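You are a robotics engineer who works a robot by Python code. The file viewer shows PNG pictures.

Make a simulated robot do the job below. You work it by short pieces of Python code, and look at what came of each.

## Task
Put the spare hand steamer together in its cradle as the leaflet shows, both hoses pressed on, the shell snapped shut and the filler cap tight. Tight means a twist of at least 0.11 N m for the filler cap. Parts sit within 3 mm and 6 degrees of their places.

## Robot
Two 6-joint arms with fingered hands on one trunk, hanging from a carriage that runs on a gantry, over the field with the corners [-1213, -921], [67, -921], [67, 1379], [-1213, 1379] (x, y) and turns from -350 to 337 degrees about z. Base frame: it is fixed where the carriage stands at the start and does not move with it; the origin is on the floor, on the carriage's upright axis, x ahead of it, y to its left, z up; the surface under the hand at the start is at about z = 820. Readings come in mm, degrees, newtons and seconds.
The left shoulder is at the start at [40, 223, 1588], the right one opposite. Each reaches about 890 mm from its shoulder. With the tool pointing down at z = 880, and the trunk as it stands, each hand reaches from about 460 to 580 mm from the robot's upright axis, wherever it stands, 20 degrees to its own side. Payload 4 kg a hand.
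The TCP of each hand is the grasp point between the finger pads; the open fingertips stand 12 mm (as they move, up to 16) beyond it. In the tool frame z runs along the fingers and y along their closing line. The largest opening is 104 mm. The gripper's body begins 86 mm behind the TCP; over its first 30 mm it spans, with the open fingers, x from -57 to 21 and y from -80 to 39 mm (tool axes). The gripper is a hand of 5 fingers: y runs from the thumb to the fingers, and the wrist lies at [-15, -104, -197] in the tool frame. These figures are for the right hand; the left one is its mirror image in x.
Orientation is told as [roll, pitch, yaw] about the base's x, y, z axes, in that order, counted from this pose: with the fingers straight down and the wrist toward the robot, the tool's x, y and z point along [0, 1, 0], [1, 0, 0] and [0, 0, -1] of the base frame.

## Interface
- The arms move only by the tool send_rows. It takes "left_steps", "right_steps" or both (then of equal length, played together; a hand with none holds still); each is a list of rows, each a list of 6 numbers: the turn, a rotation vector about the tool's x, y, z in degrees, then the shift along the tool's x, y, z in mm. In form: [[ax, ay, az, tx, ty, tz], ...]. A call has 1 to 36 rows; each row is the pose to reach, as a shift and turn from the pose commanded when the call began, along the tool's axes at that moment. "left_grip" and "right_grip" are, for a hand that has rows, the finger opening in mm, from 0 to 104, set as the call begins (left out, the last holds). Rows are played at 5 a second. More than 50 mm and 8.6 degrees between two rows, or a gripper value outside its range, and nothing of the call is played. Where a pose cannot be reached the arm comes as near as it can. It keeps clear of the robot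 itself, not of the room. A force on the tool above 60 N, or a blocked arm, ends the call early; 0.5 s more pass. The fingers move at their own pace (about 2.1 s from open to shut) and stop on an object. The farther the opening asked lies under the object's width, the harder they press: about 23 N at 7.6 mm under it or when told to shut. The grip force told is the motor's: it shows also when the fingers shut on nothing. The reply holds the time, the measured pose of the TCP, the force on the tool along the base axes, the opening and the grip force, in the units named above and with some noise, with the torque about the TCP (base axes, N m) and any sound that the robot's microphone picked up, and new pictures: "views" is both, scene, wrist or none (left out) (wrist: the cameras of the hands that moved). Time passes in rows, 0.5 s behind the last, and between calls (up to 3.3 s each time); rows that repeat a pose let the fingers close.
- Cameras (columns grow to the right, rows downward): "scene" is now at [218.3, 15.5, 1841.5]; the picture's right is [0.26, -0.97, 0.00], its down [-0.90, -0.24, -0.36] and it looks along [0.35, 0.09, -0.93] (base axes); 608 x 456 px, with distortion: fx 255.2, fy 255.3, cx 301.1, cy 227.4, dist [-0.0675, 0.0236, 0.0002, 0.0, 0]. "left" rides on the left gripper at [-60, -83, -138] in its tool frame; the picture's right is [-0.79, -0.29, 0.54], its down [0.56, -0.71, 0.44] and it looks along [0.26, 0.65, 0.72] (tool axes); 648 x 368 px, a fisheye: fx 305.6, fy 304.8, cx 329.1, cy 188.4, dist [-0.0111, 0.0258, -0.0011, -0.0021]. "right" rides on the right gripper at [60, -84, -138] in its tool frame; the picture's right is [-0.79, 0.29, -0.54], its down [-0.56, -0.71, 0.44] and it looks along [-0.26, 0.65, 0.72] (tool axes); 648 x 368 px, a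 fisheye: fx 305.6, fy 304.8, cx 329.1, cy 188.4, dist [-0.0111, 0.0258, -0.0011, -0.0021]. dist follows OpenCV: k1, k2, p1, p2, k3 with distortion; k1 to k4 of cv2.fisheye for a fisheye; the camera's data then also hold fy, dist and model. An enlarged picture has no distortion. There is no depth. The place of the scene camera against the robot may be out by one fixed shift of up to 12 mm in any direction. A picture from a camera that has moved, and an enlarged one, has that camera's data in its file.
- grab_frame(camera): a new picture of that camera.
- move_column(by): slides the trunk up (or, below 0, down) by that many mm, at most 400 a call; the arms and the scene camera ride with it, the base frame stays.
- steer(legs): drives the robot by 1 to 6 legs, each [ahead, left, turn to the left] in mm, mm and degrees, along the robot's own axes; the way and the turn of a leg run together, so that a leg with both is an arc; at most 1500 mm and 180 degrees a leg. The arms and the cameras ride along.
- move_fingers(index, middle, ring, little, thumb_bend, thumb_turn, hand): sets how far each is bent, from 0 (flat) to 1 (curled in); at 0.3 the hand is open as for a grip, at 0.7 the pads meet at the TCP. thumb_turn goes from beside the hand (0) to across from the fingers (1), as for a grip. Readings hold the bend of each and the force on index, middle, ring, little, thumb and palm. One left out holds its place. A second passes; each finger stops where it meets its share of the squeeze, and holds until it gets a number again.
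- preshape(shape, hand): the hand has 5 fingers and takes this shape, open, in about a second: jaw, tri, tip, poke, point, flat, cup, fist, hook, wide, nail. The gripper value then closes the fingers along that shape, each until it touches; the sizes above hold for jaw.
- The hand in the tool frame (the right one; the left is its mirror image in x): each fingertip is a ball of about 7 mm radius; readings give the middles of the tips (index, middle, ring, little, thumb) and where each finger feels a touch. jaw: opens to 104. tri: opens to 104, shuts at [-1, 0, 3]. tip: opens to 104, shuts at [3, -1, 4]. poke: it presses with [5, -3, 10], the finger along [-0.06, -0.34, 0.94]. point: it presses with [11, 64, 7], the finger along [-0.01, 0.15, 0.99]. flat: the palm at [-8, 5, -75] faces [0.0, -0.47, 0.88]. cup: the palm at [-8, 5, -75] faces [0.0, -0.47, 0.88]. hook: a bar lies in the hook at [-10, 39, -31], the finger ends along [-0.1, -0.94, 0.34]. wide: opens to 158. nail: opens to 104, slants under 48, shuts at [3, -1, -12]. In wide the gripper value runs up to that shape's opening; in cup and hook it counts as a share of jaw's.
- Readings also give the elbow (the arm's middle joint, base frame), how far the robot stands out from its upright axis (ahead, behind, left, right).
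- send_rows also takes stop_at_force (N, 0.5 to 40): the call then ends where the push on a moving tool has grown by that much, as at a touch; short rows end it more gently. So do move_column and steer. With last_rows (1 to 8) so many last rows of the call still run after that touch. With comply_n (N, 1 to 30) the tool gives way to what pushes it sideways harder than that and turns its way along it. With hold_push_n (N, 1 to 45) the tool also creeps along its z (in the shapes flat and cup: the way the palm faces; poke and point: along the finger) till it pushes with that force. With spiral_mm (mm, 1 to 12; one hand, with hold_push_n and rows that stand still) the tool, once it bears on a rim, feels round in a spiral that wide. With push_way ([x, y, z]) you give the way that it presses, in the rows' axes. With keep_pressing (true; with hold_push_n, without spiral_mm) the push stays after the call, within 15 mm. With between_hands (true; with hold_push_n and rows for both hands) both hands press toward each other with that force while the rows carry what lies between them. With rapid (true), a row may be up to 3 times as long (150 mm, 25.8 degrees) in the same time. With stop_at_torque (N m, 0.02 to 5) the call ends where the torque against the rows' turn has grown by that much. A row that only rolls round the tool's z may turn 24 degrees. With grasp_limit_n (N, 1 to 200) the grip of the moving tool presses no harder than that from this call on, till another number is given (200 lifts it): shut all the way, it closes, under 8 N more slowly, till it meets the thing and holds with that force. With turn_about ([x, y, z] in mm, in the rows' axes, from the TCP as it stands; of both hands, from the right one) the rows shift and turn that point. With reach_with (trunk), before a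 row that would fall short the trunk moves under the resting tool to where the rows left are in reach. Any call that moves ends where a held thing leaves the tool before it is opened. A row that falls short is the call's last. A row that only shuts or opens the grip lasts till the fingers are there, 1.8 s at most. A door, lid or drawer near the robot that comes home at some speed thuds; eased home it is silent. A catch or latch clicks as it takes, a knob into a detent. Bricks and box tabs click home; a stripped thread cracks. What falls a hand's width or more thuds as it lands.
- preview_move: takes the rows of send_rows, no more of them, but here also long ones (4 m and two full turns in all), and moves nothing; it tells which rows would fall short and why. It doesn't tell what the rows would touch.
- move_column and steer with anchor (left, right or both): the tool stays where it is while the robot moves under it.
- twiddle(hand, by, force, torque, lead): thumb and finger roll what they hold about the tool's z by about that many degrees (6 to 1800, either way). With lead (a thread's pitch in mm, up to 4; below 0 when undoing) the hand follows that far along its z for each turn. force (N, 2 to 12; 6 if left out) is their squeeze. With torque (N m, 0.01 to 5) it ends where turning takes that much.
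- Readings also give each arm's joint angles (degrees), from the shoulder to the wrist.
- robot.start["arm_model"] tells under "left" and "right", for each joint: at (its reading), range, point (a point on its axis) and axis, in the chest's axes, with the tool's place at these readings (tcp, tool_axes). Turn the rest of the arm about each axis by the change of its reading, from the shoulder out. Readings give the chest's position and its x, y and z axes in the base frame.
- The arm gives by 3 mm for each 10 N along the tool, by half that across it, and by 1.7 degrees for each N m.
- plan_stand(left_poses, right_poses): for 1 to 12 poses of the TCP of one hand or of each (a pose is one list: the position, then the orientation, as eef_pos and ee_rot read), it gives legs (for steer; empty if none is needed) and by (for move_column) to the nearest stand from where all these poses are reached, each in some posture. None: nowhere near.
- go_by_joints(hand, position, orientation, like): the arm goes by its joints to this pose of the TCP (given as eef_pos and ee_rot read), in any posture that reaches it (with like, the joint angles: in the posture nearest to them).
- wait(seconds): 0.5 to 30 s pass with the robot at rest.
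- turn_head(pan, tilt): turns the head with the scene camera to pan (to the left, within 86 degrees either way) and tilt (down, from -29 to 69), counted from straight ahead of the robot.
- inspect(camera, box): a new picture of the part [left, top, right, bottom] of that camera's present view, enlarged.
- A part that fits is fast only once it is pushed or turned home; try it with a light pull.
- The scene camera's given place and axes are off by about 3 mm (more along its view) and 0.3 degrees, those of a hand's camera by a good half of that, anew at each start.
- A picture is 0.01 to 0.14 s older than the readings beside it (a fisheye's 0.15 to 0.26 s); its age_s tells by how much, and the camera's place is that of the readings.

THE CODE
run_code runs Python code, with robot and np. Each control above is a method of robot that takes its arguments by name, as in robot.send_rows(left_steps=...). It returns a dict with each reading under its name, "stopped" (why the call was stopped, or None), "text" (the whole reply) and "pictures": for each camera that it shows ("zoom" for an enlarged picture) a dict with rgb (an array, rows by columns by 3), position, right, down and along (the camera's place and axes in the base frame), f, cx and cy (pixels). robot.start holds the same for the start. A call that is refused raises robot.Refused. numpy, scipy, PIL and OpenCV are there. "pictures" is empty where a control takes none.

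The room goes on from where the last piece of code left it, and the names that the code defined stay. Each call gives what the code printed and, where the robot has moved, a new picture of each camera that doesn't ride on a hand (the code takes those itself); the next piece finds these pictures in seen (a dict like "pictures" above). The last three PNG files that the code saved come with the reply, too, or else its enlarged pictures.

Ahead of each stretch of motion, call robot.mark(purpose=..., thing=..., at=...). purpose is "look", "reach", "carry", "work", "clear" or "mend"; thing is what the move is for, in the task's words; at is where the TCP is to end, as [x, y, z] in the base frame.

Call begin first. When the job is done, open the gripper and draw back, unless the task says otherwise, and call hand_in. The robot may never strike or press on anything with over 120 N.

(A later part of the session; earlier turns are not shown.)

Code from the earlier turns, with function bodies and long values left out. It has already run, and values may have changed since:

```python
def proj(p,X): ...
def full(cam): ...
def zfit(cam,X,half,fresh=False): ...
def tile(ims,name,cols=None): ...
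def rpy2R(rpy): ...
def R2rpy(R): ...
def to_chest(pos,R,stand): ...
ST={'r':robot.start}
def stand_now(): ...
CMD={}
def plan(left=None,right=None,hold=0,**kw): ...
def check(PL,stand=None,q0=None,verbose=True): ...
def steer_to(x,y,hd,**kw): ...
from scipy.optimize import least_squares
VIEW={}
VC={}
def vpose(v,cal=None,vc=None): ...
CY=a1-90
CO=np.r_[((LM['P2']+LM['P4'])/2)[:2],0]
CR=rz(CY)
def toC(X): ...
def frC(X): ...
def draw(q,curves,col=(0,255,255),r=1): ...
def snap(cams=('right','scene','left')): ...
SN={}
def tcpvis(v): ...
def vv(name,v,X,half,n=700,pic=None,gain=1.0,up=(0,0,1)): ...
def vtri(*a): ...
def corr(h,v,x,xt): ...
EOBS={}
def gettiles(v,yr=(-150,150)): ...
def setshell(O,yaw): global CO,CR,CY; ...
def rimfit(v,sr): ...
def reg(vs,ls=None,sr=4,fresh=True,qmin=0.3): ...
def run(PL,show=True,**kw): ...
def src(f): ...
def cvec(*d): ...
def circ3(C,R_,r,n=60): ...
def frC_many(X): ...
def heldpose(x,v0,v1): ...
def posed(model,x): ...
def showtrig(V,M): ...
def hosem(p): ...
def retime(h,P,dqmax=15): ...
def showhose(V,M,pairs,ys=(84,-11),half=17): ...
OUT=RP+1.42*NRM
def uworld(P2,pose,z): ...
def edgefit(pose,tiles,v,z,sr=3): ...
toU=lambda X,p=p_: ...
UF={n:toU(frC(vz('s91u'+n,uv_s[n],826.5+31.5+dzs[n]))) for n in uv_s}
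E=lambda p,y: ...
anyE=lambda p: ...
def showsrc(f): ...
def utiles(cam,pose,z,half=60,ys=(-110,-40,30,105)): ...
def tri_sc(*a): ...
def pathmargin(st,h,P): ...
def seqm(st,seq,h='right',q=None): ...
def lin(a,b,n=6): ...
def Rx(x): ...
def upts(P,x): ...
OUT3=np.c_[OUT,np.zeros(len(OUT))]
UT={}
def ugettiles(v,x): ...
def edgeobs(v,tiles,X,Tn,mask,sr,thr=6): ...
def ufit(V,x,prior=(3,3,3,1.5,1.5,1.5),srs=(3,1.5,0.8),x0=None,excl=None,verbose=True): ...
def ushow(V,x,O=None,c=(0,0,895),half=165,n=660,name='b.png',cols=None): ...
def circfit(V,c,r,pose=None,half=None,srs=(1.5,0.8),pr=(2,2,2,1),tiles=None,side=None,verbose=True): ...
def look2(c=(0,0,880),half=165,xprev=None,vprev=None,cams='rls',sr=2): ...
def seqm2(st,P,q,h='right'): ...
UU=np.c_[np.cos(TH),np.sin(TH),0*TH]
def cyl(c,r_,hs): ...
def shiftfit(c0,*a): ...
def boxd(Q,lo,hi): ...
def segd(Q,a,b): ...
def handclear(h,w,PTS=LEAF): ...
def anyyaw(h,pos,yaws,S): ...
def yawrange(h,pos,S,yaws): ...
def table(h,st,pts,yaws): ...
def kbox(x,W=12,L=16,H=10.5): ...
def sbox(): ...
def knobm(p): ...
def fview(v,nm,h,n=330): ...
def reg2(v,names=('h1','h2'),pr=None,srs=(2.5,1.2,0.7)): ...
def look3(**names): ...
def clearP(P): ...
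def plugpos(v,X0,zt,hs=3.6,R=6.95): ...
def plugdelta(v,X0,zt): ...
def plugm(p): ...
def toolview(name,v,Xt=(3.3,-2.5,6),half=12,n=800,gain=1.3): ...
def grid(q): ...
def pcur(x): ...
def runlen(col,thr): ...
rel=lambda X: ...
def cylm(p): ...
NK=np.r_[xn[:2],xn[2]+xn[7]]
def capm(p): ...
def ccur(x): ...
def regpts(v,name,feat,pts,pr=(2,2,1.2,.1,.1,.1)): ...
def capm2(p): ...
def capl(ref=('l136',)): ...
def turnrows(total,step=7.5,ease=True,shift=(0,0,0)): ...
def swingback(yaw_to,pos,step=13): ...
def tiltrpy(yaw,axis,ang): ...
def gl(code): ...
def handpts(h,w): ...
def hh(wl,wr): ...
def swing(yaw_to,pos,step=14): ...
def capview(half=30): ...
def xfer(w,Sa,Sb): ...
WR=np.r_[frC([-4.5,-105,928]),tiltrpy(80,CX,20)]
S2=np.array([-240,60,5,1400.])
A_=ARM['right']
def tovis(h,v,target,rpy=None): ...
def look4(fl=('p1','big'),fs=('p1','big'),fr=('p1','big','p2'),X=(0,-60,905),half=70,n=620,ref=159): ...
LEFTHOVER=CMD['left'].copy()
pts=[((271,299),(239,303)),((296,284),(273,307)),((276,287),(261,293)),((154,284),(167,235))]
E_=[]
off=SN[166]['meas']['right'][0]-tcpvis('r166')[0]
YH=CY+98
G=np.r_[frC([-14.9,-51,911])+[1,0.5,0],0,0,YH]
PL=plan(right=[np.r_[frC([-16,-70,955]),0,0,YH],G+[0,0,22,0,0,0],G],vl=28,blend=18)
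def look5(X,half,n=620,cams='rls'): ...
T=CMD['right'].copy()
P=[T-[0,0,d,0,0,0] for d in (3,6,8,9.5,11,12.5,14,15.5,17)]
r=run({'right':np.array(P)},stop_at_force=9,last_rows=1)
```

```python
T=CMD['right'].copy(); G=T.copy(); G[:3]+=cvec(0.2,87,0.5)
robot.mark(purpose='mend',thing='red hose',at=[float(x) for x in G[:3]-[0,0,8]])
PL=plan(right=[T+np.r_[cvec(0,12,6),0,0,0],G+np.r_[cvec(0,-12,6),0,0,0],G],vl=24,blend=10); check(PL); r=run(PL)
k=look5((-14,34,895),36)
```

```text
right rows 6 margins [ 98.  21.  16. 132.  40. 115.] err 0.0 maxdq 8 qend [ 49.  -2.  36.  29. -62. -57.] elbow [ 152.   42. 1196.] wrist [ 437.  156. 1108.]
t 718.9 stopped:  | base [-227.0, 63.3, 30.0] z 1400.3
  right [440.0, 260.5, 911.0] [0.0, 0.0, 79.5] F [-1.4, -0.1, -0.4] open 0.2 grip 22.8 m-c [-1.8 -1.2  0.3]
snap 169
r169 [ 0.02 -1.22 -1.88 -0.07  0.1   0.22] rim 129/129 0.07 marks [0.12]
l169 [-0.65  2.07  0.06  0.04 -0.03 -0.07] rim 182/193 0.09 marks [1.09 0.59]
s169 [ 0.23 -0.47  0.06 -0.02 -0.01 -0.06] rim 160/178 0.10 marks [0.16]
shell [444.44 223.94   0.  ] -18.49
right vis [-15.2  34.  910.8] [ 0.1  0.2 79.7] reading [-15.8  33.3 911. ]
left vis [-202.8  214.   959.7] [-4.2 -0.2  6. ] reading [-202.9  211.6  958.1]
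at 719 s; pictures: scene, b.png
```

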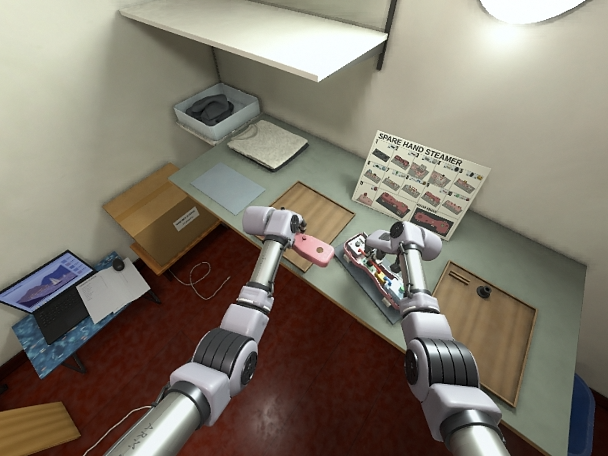

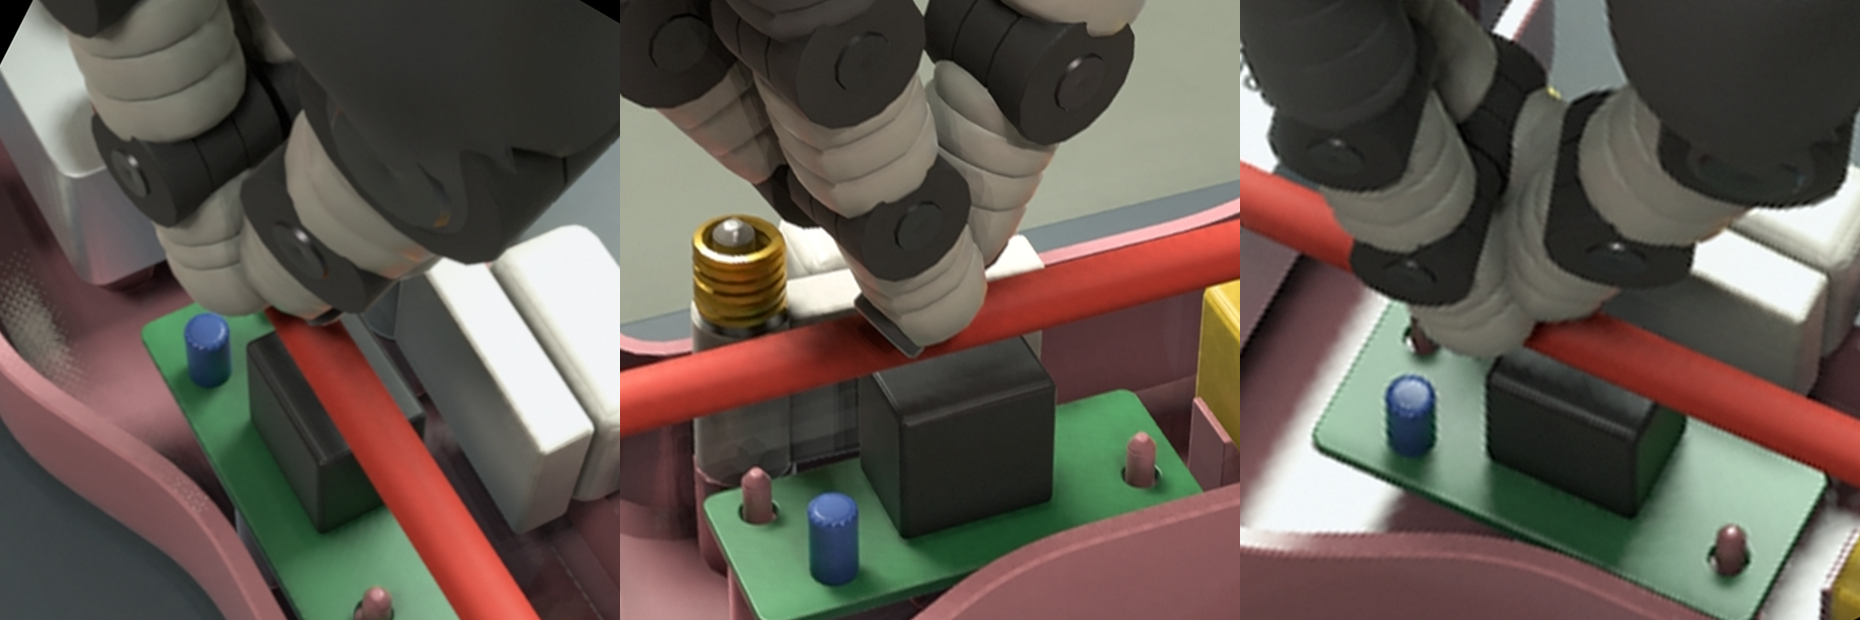

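```python
T=CMD['right'].copy(); T[:3]+=cvec(-1.0,1,0)
P=[T-[0,0,d,0,0,0] for d in (3,5,6.5,8,9.5,11,12.5,14,15.5)]; P.append(P[-1]+[0,0,4,0,0,0])
r=run({'right':np.array(P)},stop_at_force=10,last_rows=1)
k=look5((-14,10,890),70)
```

```text
t 721.0 stopped:  | base [-227.0, 63.3, 30.0] z 1400.3
  right [440.5, 260.5, 911.0] [0.0, 0.0, 79.5] F [0.0, 0.7, 0.0] open 0.2 grip 19.3 m-c [0. 0. 0.]
  + a touch in row 5; it went on from row 10 
snap 170
r170 [ 0.4   0.18 -2.26 -0.09  0.08  0.15] rim 125/127 0.08 marks [1.22 0.11]
l170 [-0.99  1.46 -0.26  0.06 -0.05 -0.05] rim 175/193 0.08 marks [0.32]
s170 [ 0.16 -0.54  0.09 -0.03 -0.01 -0.06] rim 165/180 0.11 marks [0.15]
shell [444.52 223.73   0.  ] -18.47
right vis [-16.8  35.3 910.1] [ 0.2  0.1 79.7] reading [-15.5  33.6 911. ]
left vis [-202.9  213.7  959.6] [-4.2 -0.3  6. ] reading [-202.7  212.1  958.3]
at 721 s; pictures: scene, b.png
```

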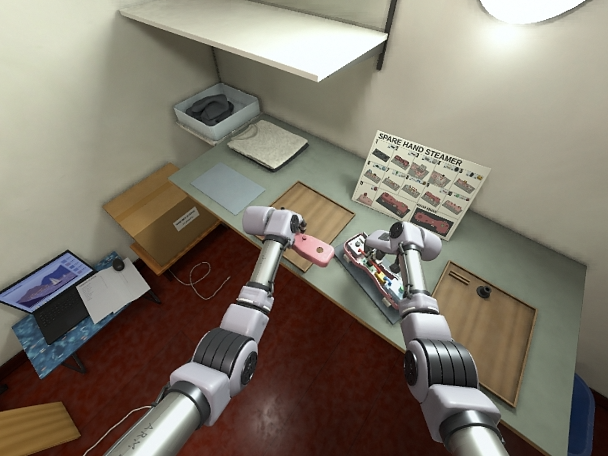

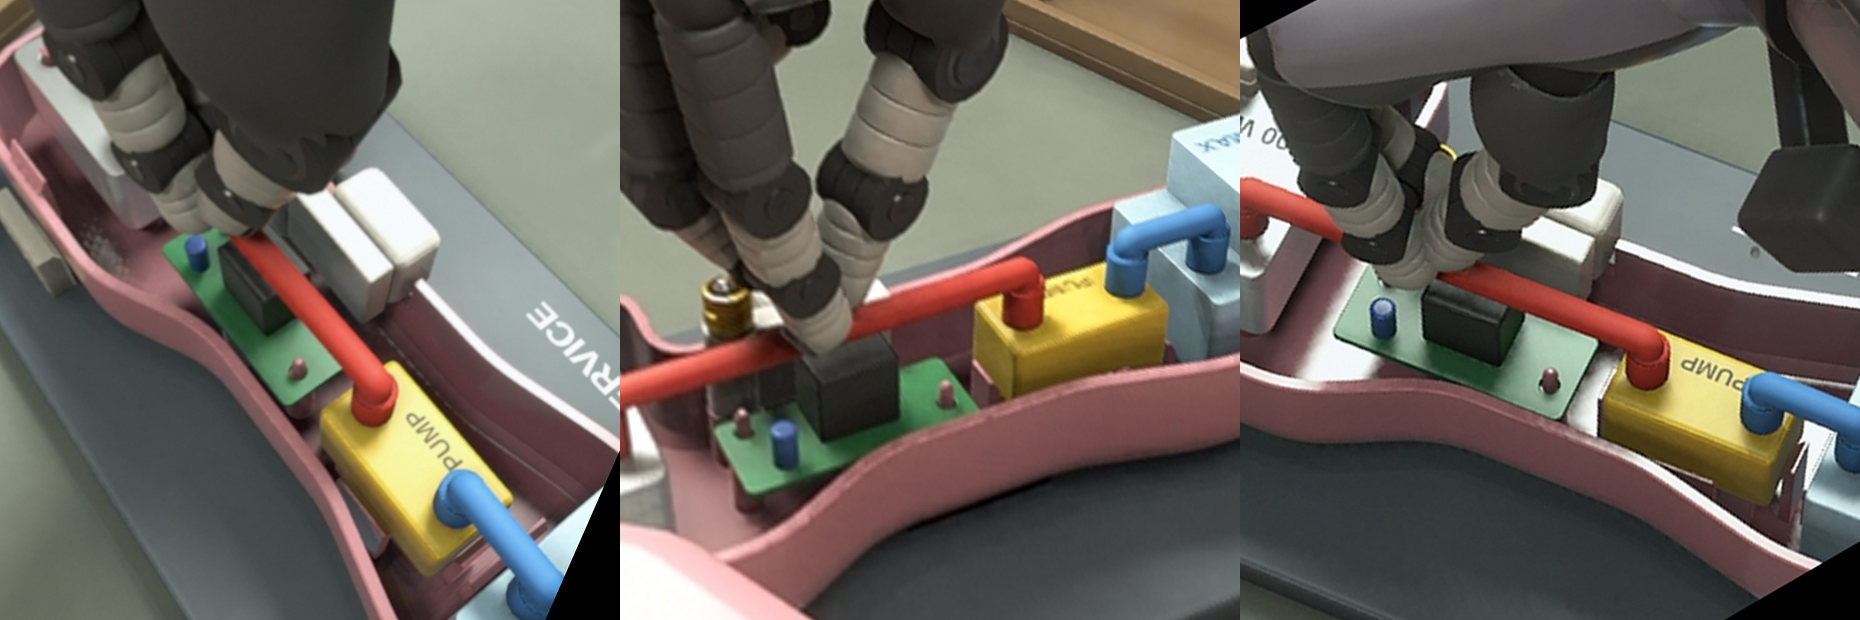

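```python
T=CMD['right'].copy(); G=np.r_[frC([28,-200,962]),WR[3:]]
robot.mark(purpose='mend',thing='red hose',at=[float(x) for x in G[:3]])
PL=plan(right=[T+np.r_[cvec(0,-8,42),0,0,0],np.r_[frC([0,-90,962]),0.5*(T[3:]+G[3:])],G],vl=36,blend=22); qq=check(PL); print(np.array([toC(w[:3]) for w in PL['right']]).round(0))
q=qq['right']; Sn=stand_now()
for s_ in [np.r_[Sn[:3]+(S2[:3]-Sn[:3])*u,1401] for u in np.linspace(0,1,4)]:
    p,R=to_chest(G[:3],rpy2R(G[3:]),s_); q,e=A_.ik(p,R,q); print(s_.round(0),q.round(0),A_.margin(q).round(0),round(e,1))
r=run(PL)
k=look5((-8,-45,885),62,cams='ls')
```

```text
right rows 10 margins [ 75.  21.  23.  85.  38. 114.] err 0.0 maxdq 13 qend [  9.  36.  91.  79. -62. -58.] elbow [  81. -246. 1128.] wrist [ 385. -138. 1113.]
[[ -15.   32.  922.]
 [ -15.   26.  944.]
 [ -12.   -4.  955.]
 [  -7.  -37.  958.]
 [  -3.  -70.  960.]
 [   3. -102.  962.]
 [  11. -135.  962.]
 [  20. -167.  962.]
 [  25. -189.  962.]
 [  28. -200.  962.]]
[-228.   64.   30. 1401.] [  9.  35.  91.  79. -62. -58.] [ 75.  58.  53.  85.  47. 114.] 0.0
[-232.   63.   22. 1401.] [ 21.  21.  82.  69. -73. -64.] [ 87.  44.  62.  95.  42. 108.] 0.0
[-236.   62.   13. 1401.] [ 31.   9.  71.  60. -78. -71.] [ 97.  32.  51. 104.  37. 101.] 0.0
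[-240.   60.    5. 1401.] [ 41.  -1.  55.  54. -78. -79.] [107.  22.  35. 110.  37.  93.] 0.0
t 723.6 stopped:  | base [-227.0, 63.3, 30.0] z 1400.3
  right [408.4, 25.6, 964.1] [-3.3, -19.5, 80.5] F [0.3, -0.1, -0.4] open 0.2 grip 22.7 m-c [0.7 0.4 2.1]
snap 171
l171 [-0.92  1.05 -0.23  0.01  0.01 -0.03] rim 180/191 0.08 marks [0.57]
s171 [ 0.37 -0.6  -0.15 -0.05 -0.02 -0.03] rim 227/236 0.07 marks [0.23 0.34]
shell [444.56 223.98   0.  ] -18.42
left vis [-202.7  213.4  959.5] [-4.2 -0.2  6.1] reading [-202.7  212.1  958.2]
at 724 s; pictures: scene, b.png
```

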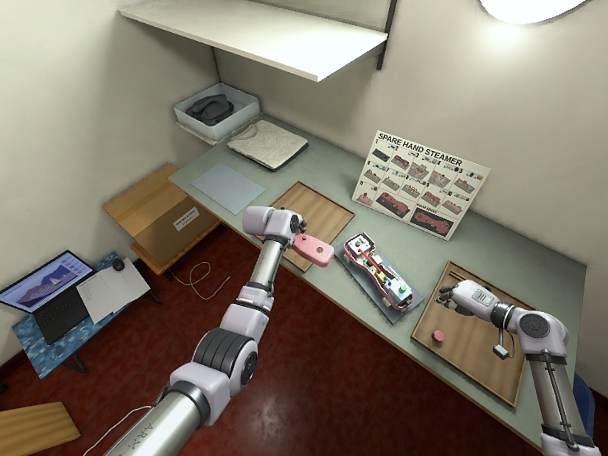

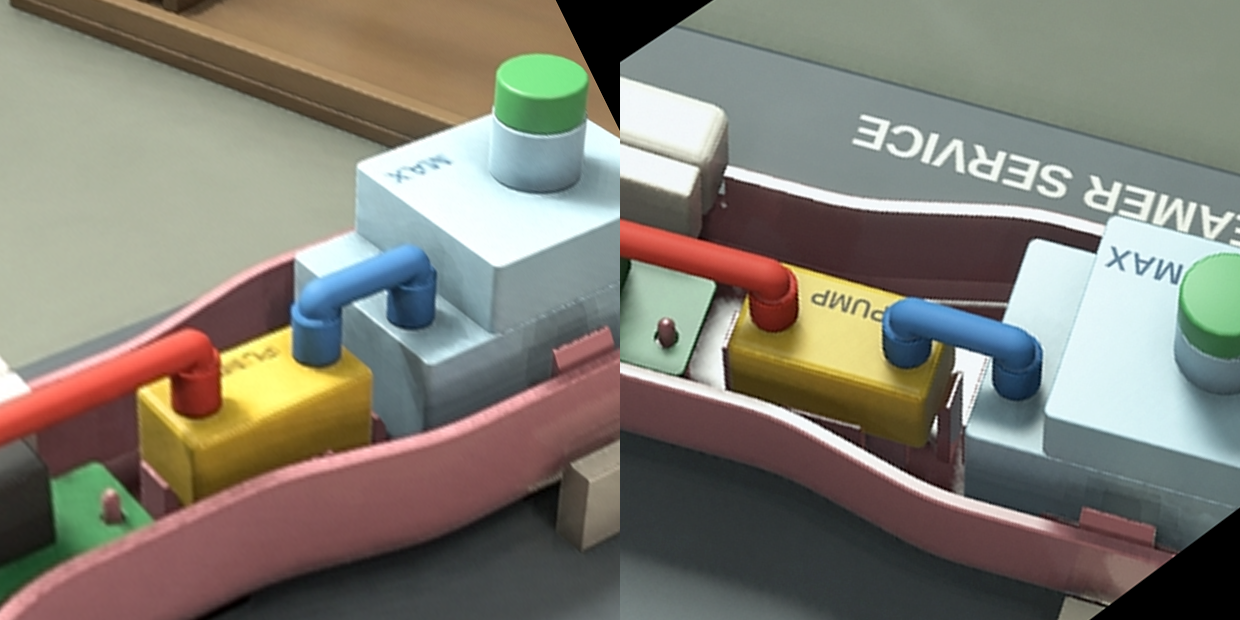

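```python
y,TLs=circfit(['l171','s171'],[-4.6,-105.2,917.7],8.6); FT2=y.copy()
z=zfit('scene',frC([0,0,870]),175); 
ims=[vv('s171_a','s171',frC([-5,-120,875]),45,n=620,gain=1.2),vv('s171_b','s171',frC([5,60,880]),85,n=620,gain=1.1),vv('s171_c','s171',CMD['left'][:3]+[0,0,5],150,n=620,gain=1.1)]
tile(ims,'a.png'); print(UF, NK)
```

```text
[  -6.11 -104.35  918.51    9.19] ['l171 31/31', 's171 32/35']
{'big': array([  -6.1, -104.2,   31.1]), 'h1': array([  6.9, -40.1,  31.1]), 'stem': array([-4.9 , 12.76, 36.7 ]), 'peg': array([-9.5, 95.5, 34.7]), 'h2': array([-21.5, 128.6,  31. ])} [  -4.78 -105.41  909.04]
at 724 s; pictures: a.png
```

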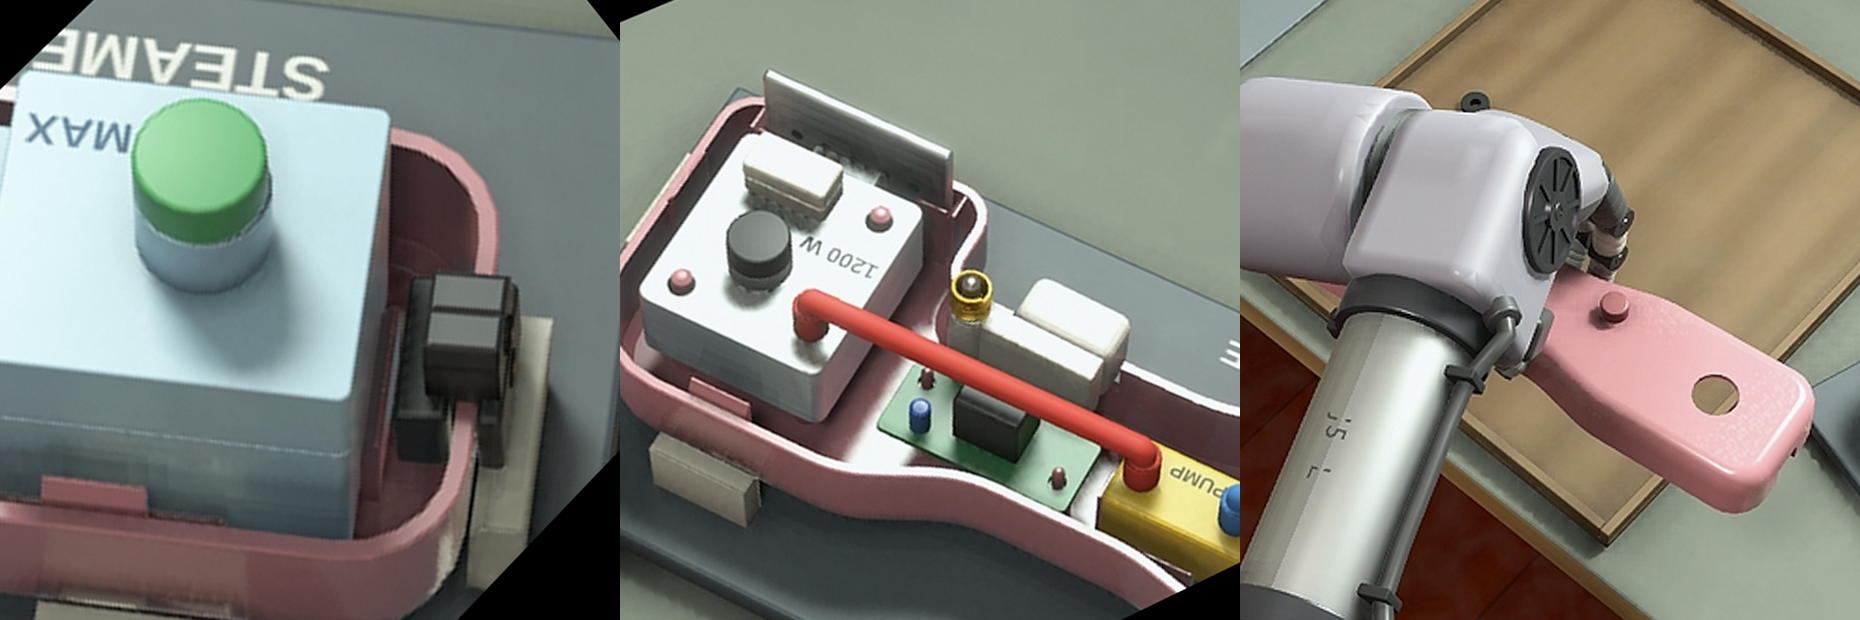

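```python
robot.mark(purpose='mend',thing='upper shell',at=[float(x) for x in LEFTHOVER[:3]])
r=steer_to(-238.6,60.3,5,anchor='right')
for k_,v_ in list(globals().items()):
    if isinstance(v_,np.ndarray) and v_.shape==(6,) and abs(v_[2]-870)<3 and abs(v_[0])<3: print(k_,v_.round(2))
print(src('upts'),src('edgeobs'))
k=snap(); V=[c+str(k) for c in 'rls']
for v in V:
    VC[v]=VC[v[0]+'166'].copy()
    if v[0]=='r': VC[v][:3]+=SN[k]['meas']['right'][0]+[-1,-0.5,-0.3]-tcpvis(v)[0]
reg(V,sr=3); tile([vv(v+'v',v,frC([0,-20,905]),160,n=660,gain=1.1) for v in V],'b.png')
p,R=tcpvis(V[1]); print('left vis',toC(p).round(1),R2rpy(R).round(1))
```

```text
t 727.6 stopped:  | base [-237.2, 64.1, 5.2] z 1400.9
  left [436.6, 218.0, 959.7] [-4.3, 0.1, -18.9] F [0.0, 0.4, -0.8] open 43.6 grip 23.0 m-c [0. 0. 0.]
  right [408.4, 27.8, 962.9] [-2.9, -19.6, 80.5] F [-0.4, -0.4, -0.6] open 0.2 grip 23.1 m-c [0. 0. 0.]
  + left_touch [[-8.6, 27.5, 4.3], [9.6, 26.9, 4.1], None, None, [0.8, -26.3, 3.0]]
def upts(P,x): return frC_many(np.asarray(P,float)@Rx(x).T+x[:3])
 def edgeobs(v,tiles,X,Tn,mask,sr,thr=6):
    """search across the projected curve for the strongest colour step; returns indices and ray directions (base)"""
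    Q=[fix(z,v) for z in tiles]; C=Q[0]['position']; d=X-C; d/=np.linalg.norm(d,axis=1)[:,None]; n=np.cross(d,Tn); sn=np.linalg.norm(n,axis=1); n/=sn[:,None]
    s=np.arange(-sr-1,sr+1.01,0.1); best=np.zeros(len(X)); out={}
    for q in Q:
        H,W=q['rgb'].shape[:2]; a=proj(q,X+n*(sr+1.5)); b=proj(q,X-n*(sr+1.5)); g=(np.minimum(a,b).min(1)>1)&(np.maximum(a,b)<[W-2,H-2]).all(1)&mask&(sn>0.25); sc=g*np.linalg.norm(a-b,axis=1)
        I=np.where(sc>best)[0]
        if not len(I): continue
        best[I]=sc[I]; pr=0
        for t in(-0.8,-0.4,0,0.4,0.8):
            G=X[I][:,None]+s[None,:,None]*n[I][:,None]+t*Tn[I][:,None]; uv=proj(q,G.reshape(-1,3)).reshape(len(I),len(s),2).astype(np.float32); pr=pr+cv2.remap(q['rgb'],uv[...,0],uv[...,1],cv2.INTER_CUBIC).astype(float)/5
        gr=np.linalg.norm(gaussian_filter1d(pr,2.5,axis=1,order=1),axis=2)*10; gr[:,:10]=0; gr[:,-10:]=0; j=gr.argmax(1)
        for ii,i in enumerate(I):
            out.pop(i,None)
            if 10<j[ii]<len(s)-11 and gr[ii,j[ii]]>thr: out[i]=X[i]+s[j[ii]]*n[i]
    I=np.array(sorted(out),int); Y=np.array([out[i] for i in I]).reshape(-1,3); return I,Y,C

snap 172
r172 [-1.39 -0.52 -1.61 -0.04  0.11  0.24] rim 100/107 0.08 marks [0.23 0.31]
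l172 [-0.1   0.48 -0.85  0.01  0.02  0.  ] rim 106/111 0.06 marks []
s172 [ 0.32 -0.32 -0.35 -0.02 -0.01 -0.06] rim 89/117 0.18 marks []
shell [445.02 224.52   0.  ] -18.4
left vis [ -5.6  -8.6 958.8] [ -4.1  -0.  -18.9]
at 728 s; pictures: scene, b.png
```

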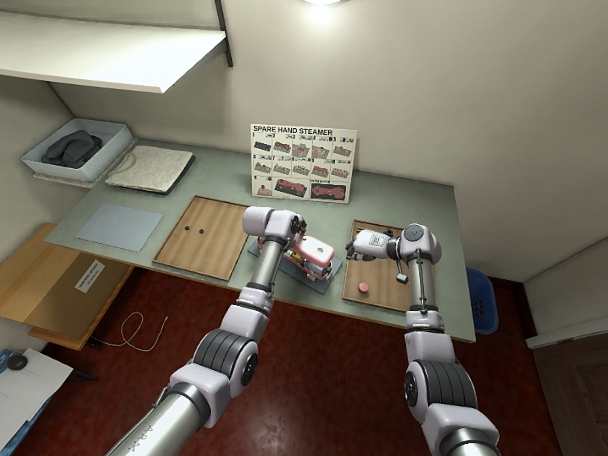

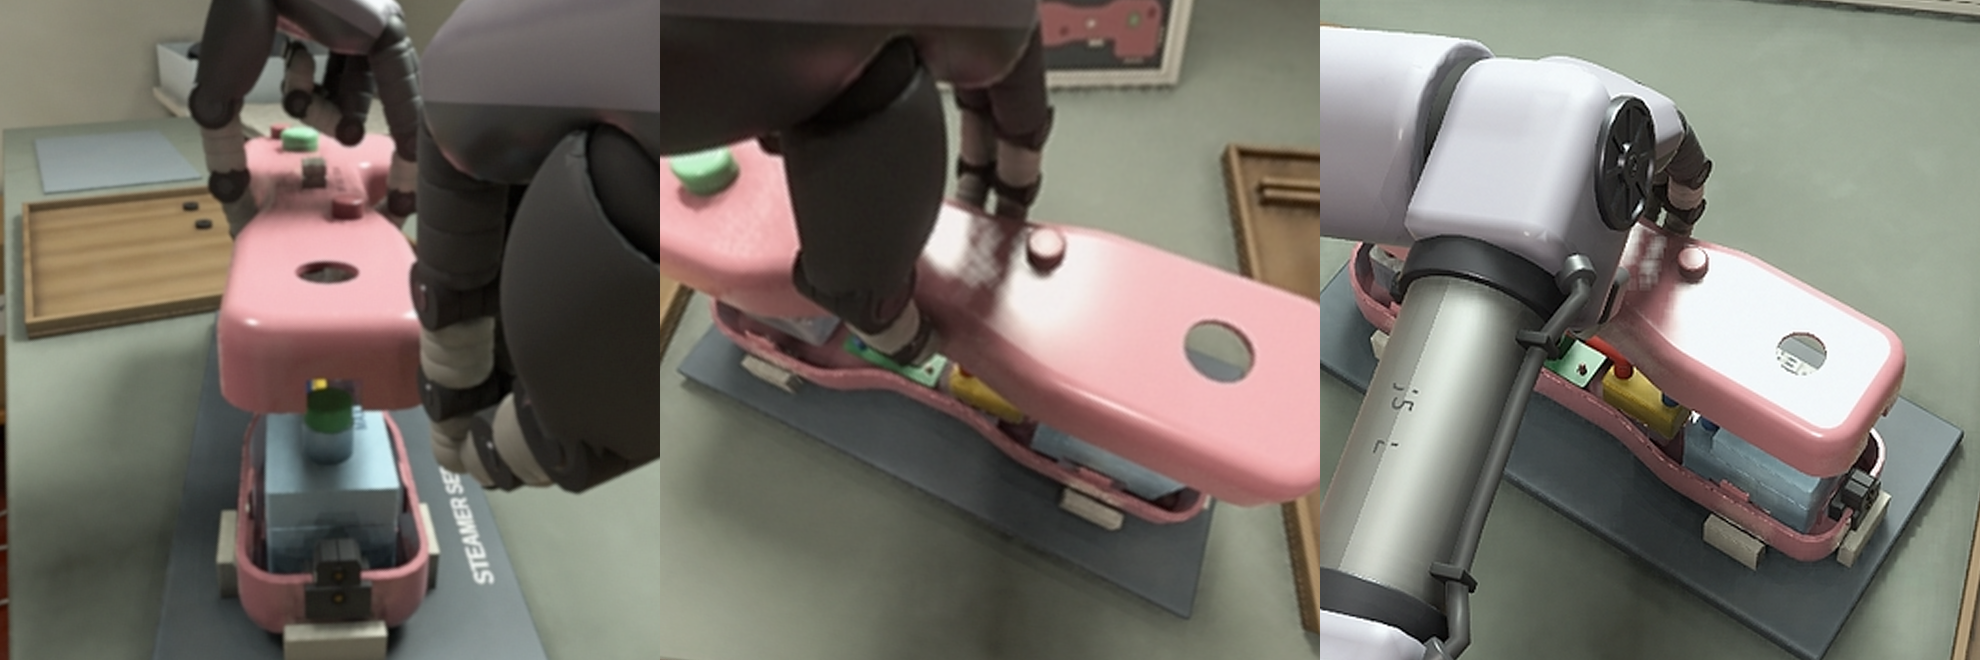

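```python
def ugt(v,x):
    cam=VIEW[v][0]; p=full(cam); H,W=p['rgb'].shape[:2]; Z=[]
    L={'right':[(-20,-135),(15,-135),(-35,-80)],'left':[(-45,110),(-40,55),(-35,-50),(-38,-110)],'scene':[(-35,-50),(-25,-120),(-45,110)]}[cam]
    for a,b in L:
        X=upts([[a,b,8]],x)[0]; u,w=proj(p,X)[0]
        if -25<u<W+25 and -25<w<H+25:
            D=np.linalg.norm(X-p['position']); half=max(42,(38 if cam=='scene' else 48)*D/p['f'])
            try: Z.append(zfit(cam,X,half))
            except Exception as ex: pass
    UT[v]=Z
def ex_(v):
    y=OUT[:,1]
    return {'l':(y>-25)&(y<45),'s':y>-28,'r':(y>-60)|(OUT[:,0]>18)}[v[0]]
def shellfit(V,x,srs=(3,1.5,0.8),c=(0,-20,905)):
    for v in V: ugt(v,x)
    x,O=ufit(V,x,srs=srs,excl=ex_)
    y,_=circfit(V,UF['big'],11.15,pose=x,pr=(2,2,2,0.3)); print('hole in cradle',toC(upts([y[:3]],x)[0]).round(2),'model',toC(upts([UF['big']],x)[0]).round(2))
    ushow(V,x,c=c,half=160); return x
xs=shellfit(V,np.array([0.3,2.3,937.,-1,0,0]))
```

```text
r172 20/22 med 0.14
l172 67/69 med 0.07
s172 53/61 med 0.21
upper [ -1.29   0.05 938.    -0.76   1.25  -0.24] sd [0.2  0.16 0.57 0.23 0.44 0.09]
[  -5.5  -103.76   29.97   11.05] ['r172 36/36', 'l172 23/36', 's172 34/36']
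hole in cradle [  -6.54 -103.28  969.46] model [  -7.12 -103.71  970.61]
at 728 s; pictures: b.png
```

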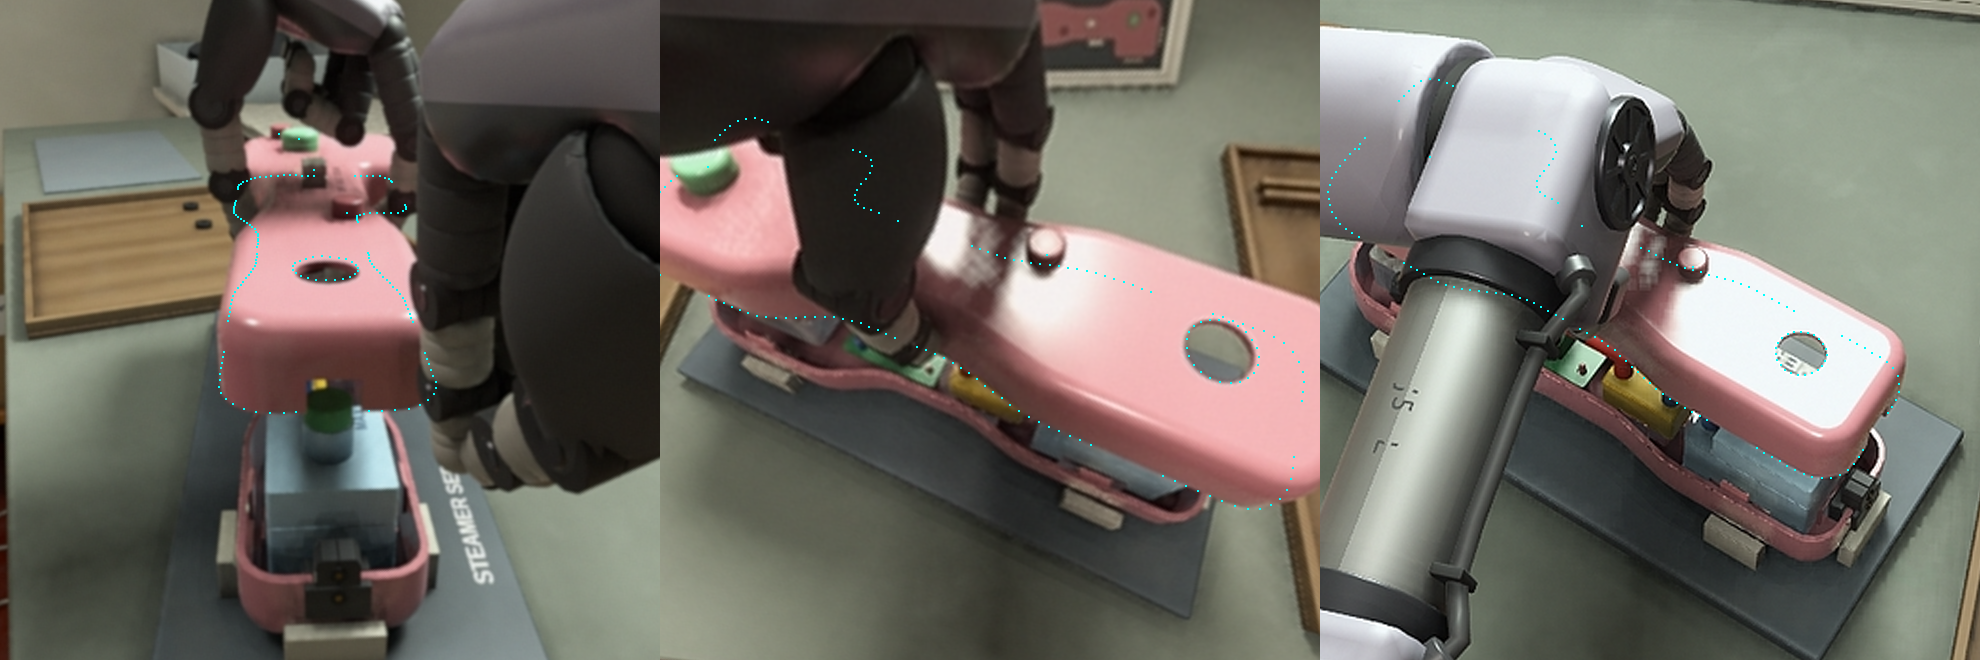

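```python
xs0=np.array([-0.9,0.3,937.3,-0.76,0.9,-0.2]); xt=np.array([0,0,897.,0,0,0])
G=corr('left','l172',xs0,xt); print(G.round(1),CMD['left'].round(1))
robot.mark(purpose='mend',thing='upper shell',at=[float(x) for x in G[:3]-[0,0,27]])
PL=plan(left=[G+[0,0,28,0,0,0],G],vl=7,blend=4); check(PL); r=run(PL,stop_at_force=3)
def lookshell(xprev,vprev,srs=(1.5,0.8),c=(0,-20,890)):
    k=snap(); V=[c_+str(k) for c_ in 'rls']; kp=vprev[1:]
    for v in V: VC[v]=VC[v[0]+kp].copy()
    reg(V,sr=2); xh=heldpose(xprev,vprev,V[1]); print('held',xh.round(2), 'left vis',toC(tcpvis(V[1])[0]).round(1))
    return V,shellfit(V,xh,srs=srs,c=c)
V,xs=lookshell(xs0,'l172')
```

```text
[437.  217.2 919.2  -3.5  -0.8 -18.7] [436.6 218.  959.7  -4.3   0.1 -18.9]
left rows 8 margins [107.  10.  25. 157.  38. 152.] err 0.0 maxdq 2 qend [ 42. -12.  45.   7. -53. -20.] elbow [  35.  239. 1171.] wrist [ 344.  277. 1114.]
t 729.9 stopped:  | base [-237.2, 64.1, 5.2] z 1400.9
  left [435.5, 215.9, 918.6] [-3.5, -0.7, -18.8] F [0.0, 0.0, -1.8] open 43.4 grip 22.7 m-c [-1.5 -1.3 -0.6]
  + left_touch [[-8.8, 29.1, 3.4], [9.6, 27.2, 3.7], None, None, [-1.6, -27.1, 2.6]]
snap 173
r173 [-2.08 -1.41 -1.4  -0.07  0.08  0.03] rim 25/46 0.34 marks [0.01 0.22 0.08]
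l173 [-0.11  0.22 -0.84 -0.01  0.04 -0.05] rim 43/61 0.14 marks []
s173 [ 0.64  0.07  0.19  0.   -0.03  0.02] rim 65/81 0.09 marks []
shell [445.51 225.23   0.  ] -18.39
held [ -1.85  -1.78 895.87   0.04   0.18  -0.19] left vis [ -7.1 -11.8 917.2]
r173 15/18 med 0.11
l173 68/68 med 0.01
s173 14/36 med 0.41
upper [ -2.42  -2.38 896.3   -0.66   0.23  -0.46] sd [0.22 0.33 0.63 0.21 0.61 0.08]
[  -6.48 -104.     30.64   11.04] ['r173 4/17', 'l173 34/35', 's173 4/12']
hole in cradle [  -9.62 -105.96  928.17] model [  -9.23 -106.16  928.62]
at 730 s; pictures: scene, b.png
```

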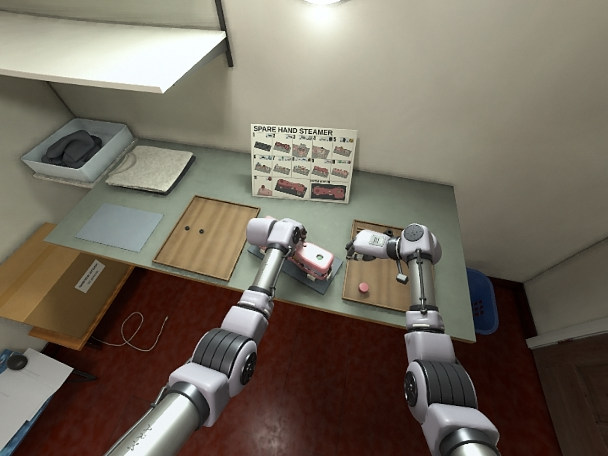

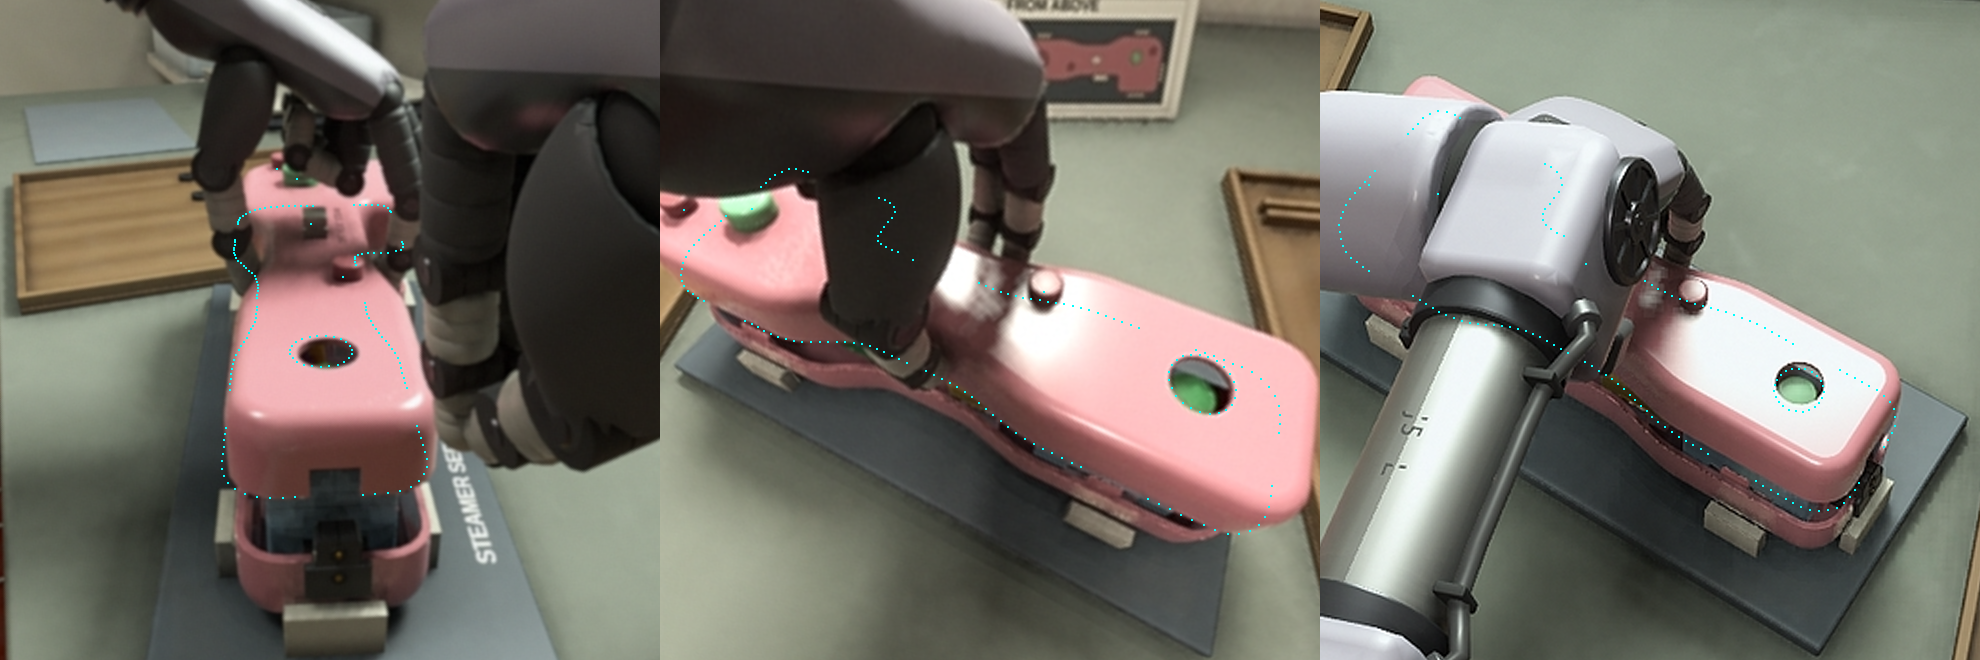

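```python
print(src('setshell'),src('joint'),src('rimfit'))
setshell(np.array([445.02,224.52,0.]),-18.40); print(CO,CY)
for c_ in 'rsl': VC[c_+'173']=VC[c_+'172'].copy()
print([ (VIEW[c_+'173'][1]-VIEW[c_+'172'][1]).round(2) for c_ in 'rs'])
xh=heldpose(xs0,'l172','l173'); print(xh.round(2))
y,_=circfit(['r173','s173'],toC(upts([UF['big']],xh)[0]),11.1,srs=(4,2,1,0.8),pr=(3,3,3,0.2))
y2,_=circfit(['l173'],y[:3],11.1,srs=(4,2,1,0.8),pr=(3,3,0.05,0.05))
ims=[]
for v in ('r173','l173','s173'):
    q=vv(v+'h',v,frC([-6,-108,905]),44,n=640,gain=1.2); ims.append(draw(q,[frC_many(y[:3]+y[3]*UU),frC_many(FT2[:3]+FT2[3]*UU)]+[upts(OUT3,np.array([0,0,870.,0,0,0]))[::2]]))
tile(ims,'a.png')
```

```text
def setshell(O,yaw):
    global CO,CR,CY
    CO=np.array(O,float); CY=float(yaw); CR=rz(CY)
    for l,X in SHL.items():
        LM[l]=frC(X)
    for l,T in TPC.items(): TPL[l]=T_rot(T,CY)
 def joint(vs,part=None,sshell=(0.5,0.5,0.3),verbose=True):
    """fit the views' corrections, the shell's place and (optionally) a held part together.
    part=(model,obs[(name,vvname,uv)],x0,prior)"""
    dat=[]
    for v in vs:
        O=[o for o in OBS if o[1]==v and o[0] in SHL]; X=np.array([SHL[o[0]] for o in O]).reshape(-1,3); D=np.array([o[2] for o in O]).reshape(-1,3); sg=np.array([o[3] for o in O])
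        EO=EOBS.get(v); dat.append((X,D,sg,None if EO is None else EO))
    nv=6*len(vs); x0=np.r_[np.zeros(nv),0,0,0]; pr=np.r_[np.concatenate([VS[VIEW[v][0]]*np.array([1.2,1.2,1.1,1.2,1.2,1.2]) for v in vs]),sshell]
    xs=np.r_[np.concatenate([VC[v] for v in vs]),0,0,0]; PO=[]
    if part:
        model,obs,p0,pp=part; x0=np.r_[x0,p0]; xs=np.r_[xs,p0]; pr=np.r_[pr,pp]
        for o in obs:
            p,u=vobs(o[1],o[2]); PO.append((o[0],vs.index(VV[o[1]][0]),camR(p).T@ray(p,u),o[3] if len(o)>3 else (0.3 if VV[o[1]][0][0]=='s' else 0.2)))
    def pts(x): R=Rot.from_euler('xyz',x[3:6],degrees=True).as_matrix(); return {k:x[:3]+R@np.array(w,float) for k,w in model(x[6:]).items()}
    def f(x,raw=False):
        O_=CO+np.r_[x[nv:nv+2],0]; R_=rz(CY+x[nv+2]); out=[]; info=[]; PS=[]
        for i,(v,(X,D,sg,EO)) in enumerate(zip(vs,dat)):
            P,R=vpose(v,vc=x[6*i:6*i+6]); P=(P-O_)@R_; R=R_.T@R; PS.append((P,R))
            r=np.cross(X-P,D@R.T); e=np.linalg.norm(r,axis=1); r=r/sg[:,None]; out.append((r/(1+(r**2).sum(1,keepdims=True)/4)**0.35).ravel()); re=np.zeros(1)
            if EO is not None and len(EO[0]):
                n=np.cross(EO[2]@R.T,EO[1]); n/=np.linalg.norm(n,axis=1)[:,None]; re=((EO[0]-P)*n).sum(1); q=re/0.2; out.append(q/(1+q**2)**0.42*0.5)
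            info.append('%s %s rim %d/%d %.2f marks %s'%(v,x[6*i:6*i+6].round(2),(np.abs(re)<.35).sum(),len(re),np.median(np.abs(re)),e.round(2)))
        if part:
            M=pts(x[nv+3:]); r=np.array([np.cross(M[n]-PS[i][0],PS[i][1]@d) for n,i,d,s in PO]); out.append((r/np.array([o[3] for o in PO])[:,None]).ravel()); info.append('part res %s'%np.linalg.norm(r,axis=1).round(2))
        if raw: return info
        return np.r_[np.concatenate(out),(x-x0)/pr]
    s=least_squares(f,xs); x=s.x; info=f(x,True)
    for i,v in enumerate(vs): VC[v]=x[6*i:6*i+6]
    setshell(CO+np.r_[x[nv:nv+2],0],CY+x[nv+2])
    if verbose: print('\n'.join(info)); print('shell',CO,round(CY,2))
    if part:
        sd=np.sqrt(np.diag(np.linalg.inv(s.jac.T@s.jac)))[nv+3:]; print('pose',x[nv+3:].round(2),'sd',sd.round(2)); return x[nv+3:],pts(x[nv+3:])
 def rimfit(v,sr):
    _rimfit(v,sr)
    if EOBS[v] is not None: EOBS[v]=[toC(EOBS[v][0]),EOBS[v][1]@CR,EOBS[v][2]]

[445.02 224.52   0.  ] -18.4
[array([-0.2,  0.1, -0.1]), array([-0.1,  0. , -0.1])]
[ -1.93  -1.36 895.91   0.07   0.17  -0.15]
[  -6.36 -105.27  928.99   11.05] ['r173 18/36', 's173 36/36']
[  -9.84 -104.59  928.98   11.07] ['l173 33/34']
at 730 s; pictures: a.png
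```

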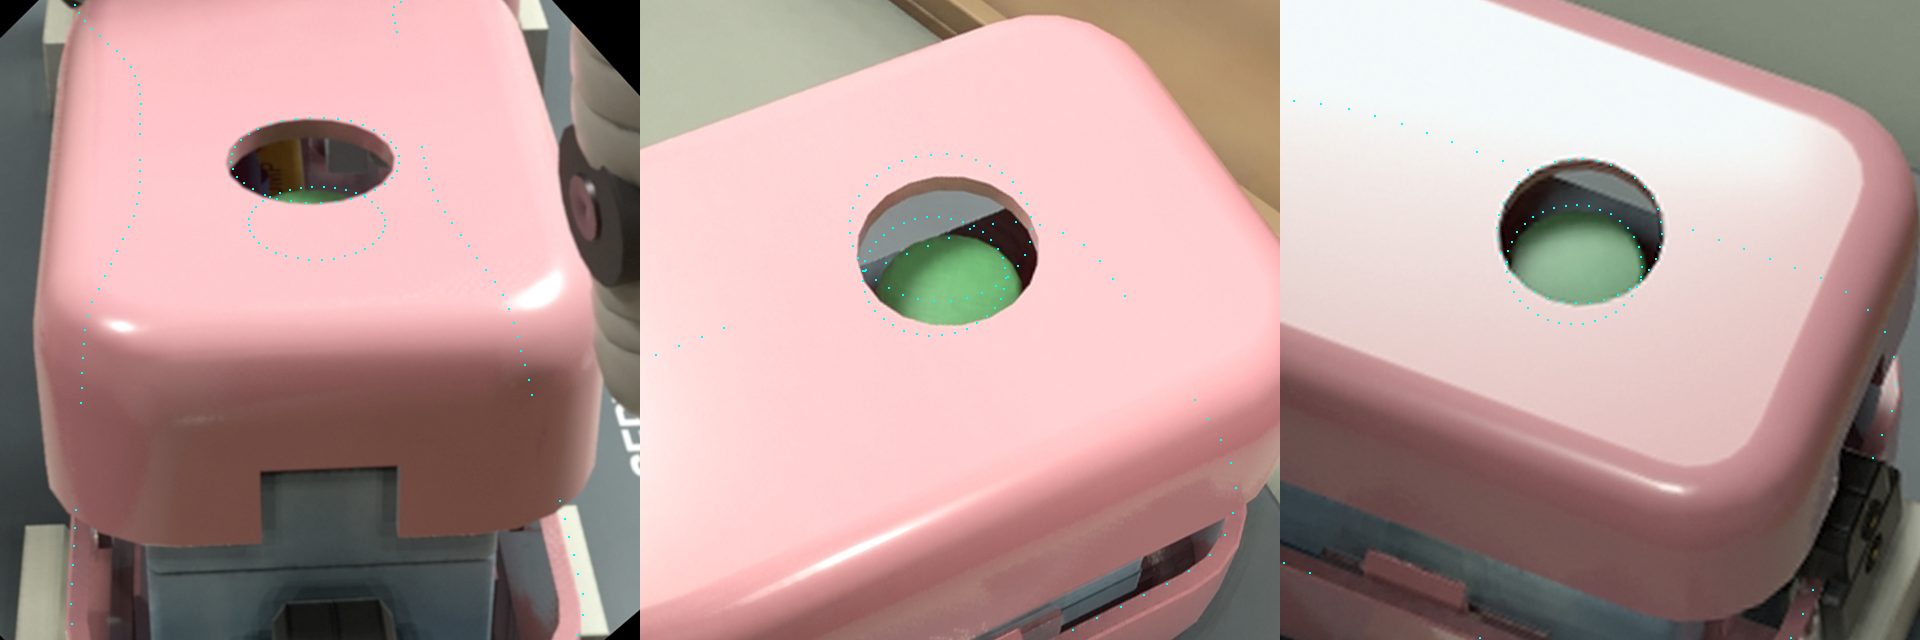

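```python
def regrim(v,srs=(1.5,0.8),pr=(1.5,1.5,1,.2,.2,.2),extra=None):
    """register one view on the lower rim, the shell's place being fixed"""
    gettiles(v); w0=VC[v].copy()
    for sr in srs:
        rimfit(v,sr); EO=EOBS[v]
        def f(w,raw=False):
            P,R=vpose(v,vc=w); P=toC(P); R=CR.T@R; n=np.cross(EO[2]@R.T,EO[1]); n/=np.linalg.norm(n,axis=1)[:,None]; re=((EO[0]-P)*n).sum(1)
            if raw: return re
            q=re/0.2; return np.r_[q/(1+q**2)**0.42*0.5,(w-w0)/np.array(pr)]
        VC[v]=least_squares(f,VC[v]).x
    re=f(VC[v],True); print(v,VC[v].round(2),'rim %d/%d'%((np.abs(re)<.35).sum(),len(re)))
VC['l173'][:3]+=frC(y[:3])-frC(y2[:3]); print(VC['l173'].round(2)); regrim('l173',pr=(.4,.4,.4,.15,.15,.15))
xh=heldpose(xs0,'l172','l173'); print('held',xh.round(2),'left vis',toC(tcpvis('l173')[0]).round(1))
V=['r173','l173','s173']; xs=shellfit(V,xh,srs=(2,1.2,0.8),c=(0,-20,890))
```

```text
[ 2.98 -1.26 -0.85  0.01  0.02  0.  ]
l173 [ 2.74 -0.74 -0.87  0.31  0.12 -0.05] rim 82/98
held [  0.65  -1.   895.84   0.32   0.36  -0.2 ] left vis [ -4.3 -10.3 917.1]
r173 14/20 med 0.27
l173 68/68 med 0.01
s173 33/42 med 0.20
upper [  0.59  -0.56 895.6    0.59   0.22  -0.15] sd [0.2  0.19 0.66 0.23 0.73 0.08]
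[  -6.06 -104.17   31.33   11.19] ['r173 5/13', 'l173 34/35', 's173 5/29']
hole in cradle [  -5.62 -105.04  925.87] model [  -5.66 -105.06  925.64]
at 730 s; pictures: b.png
```

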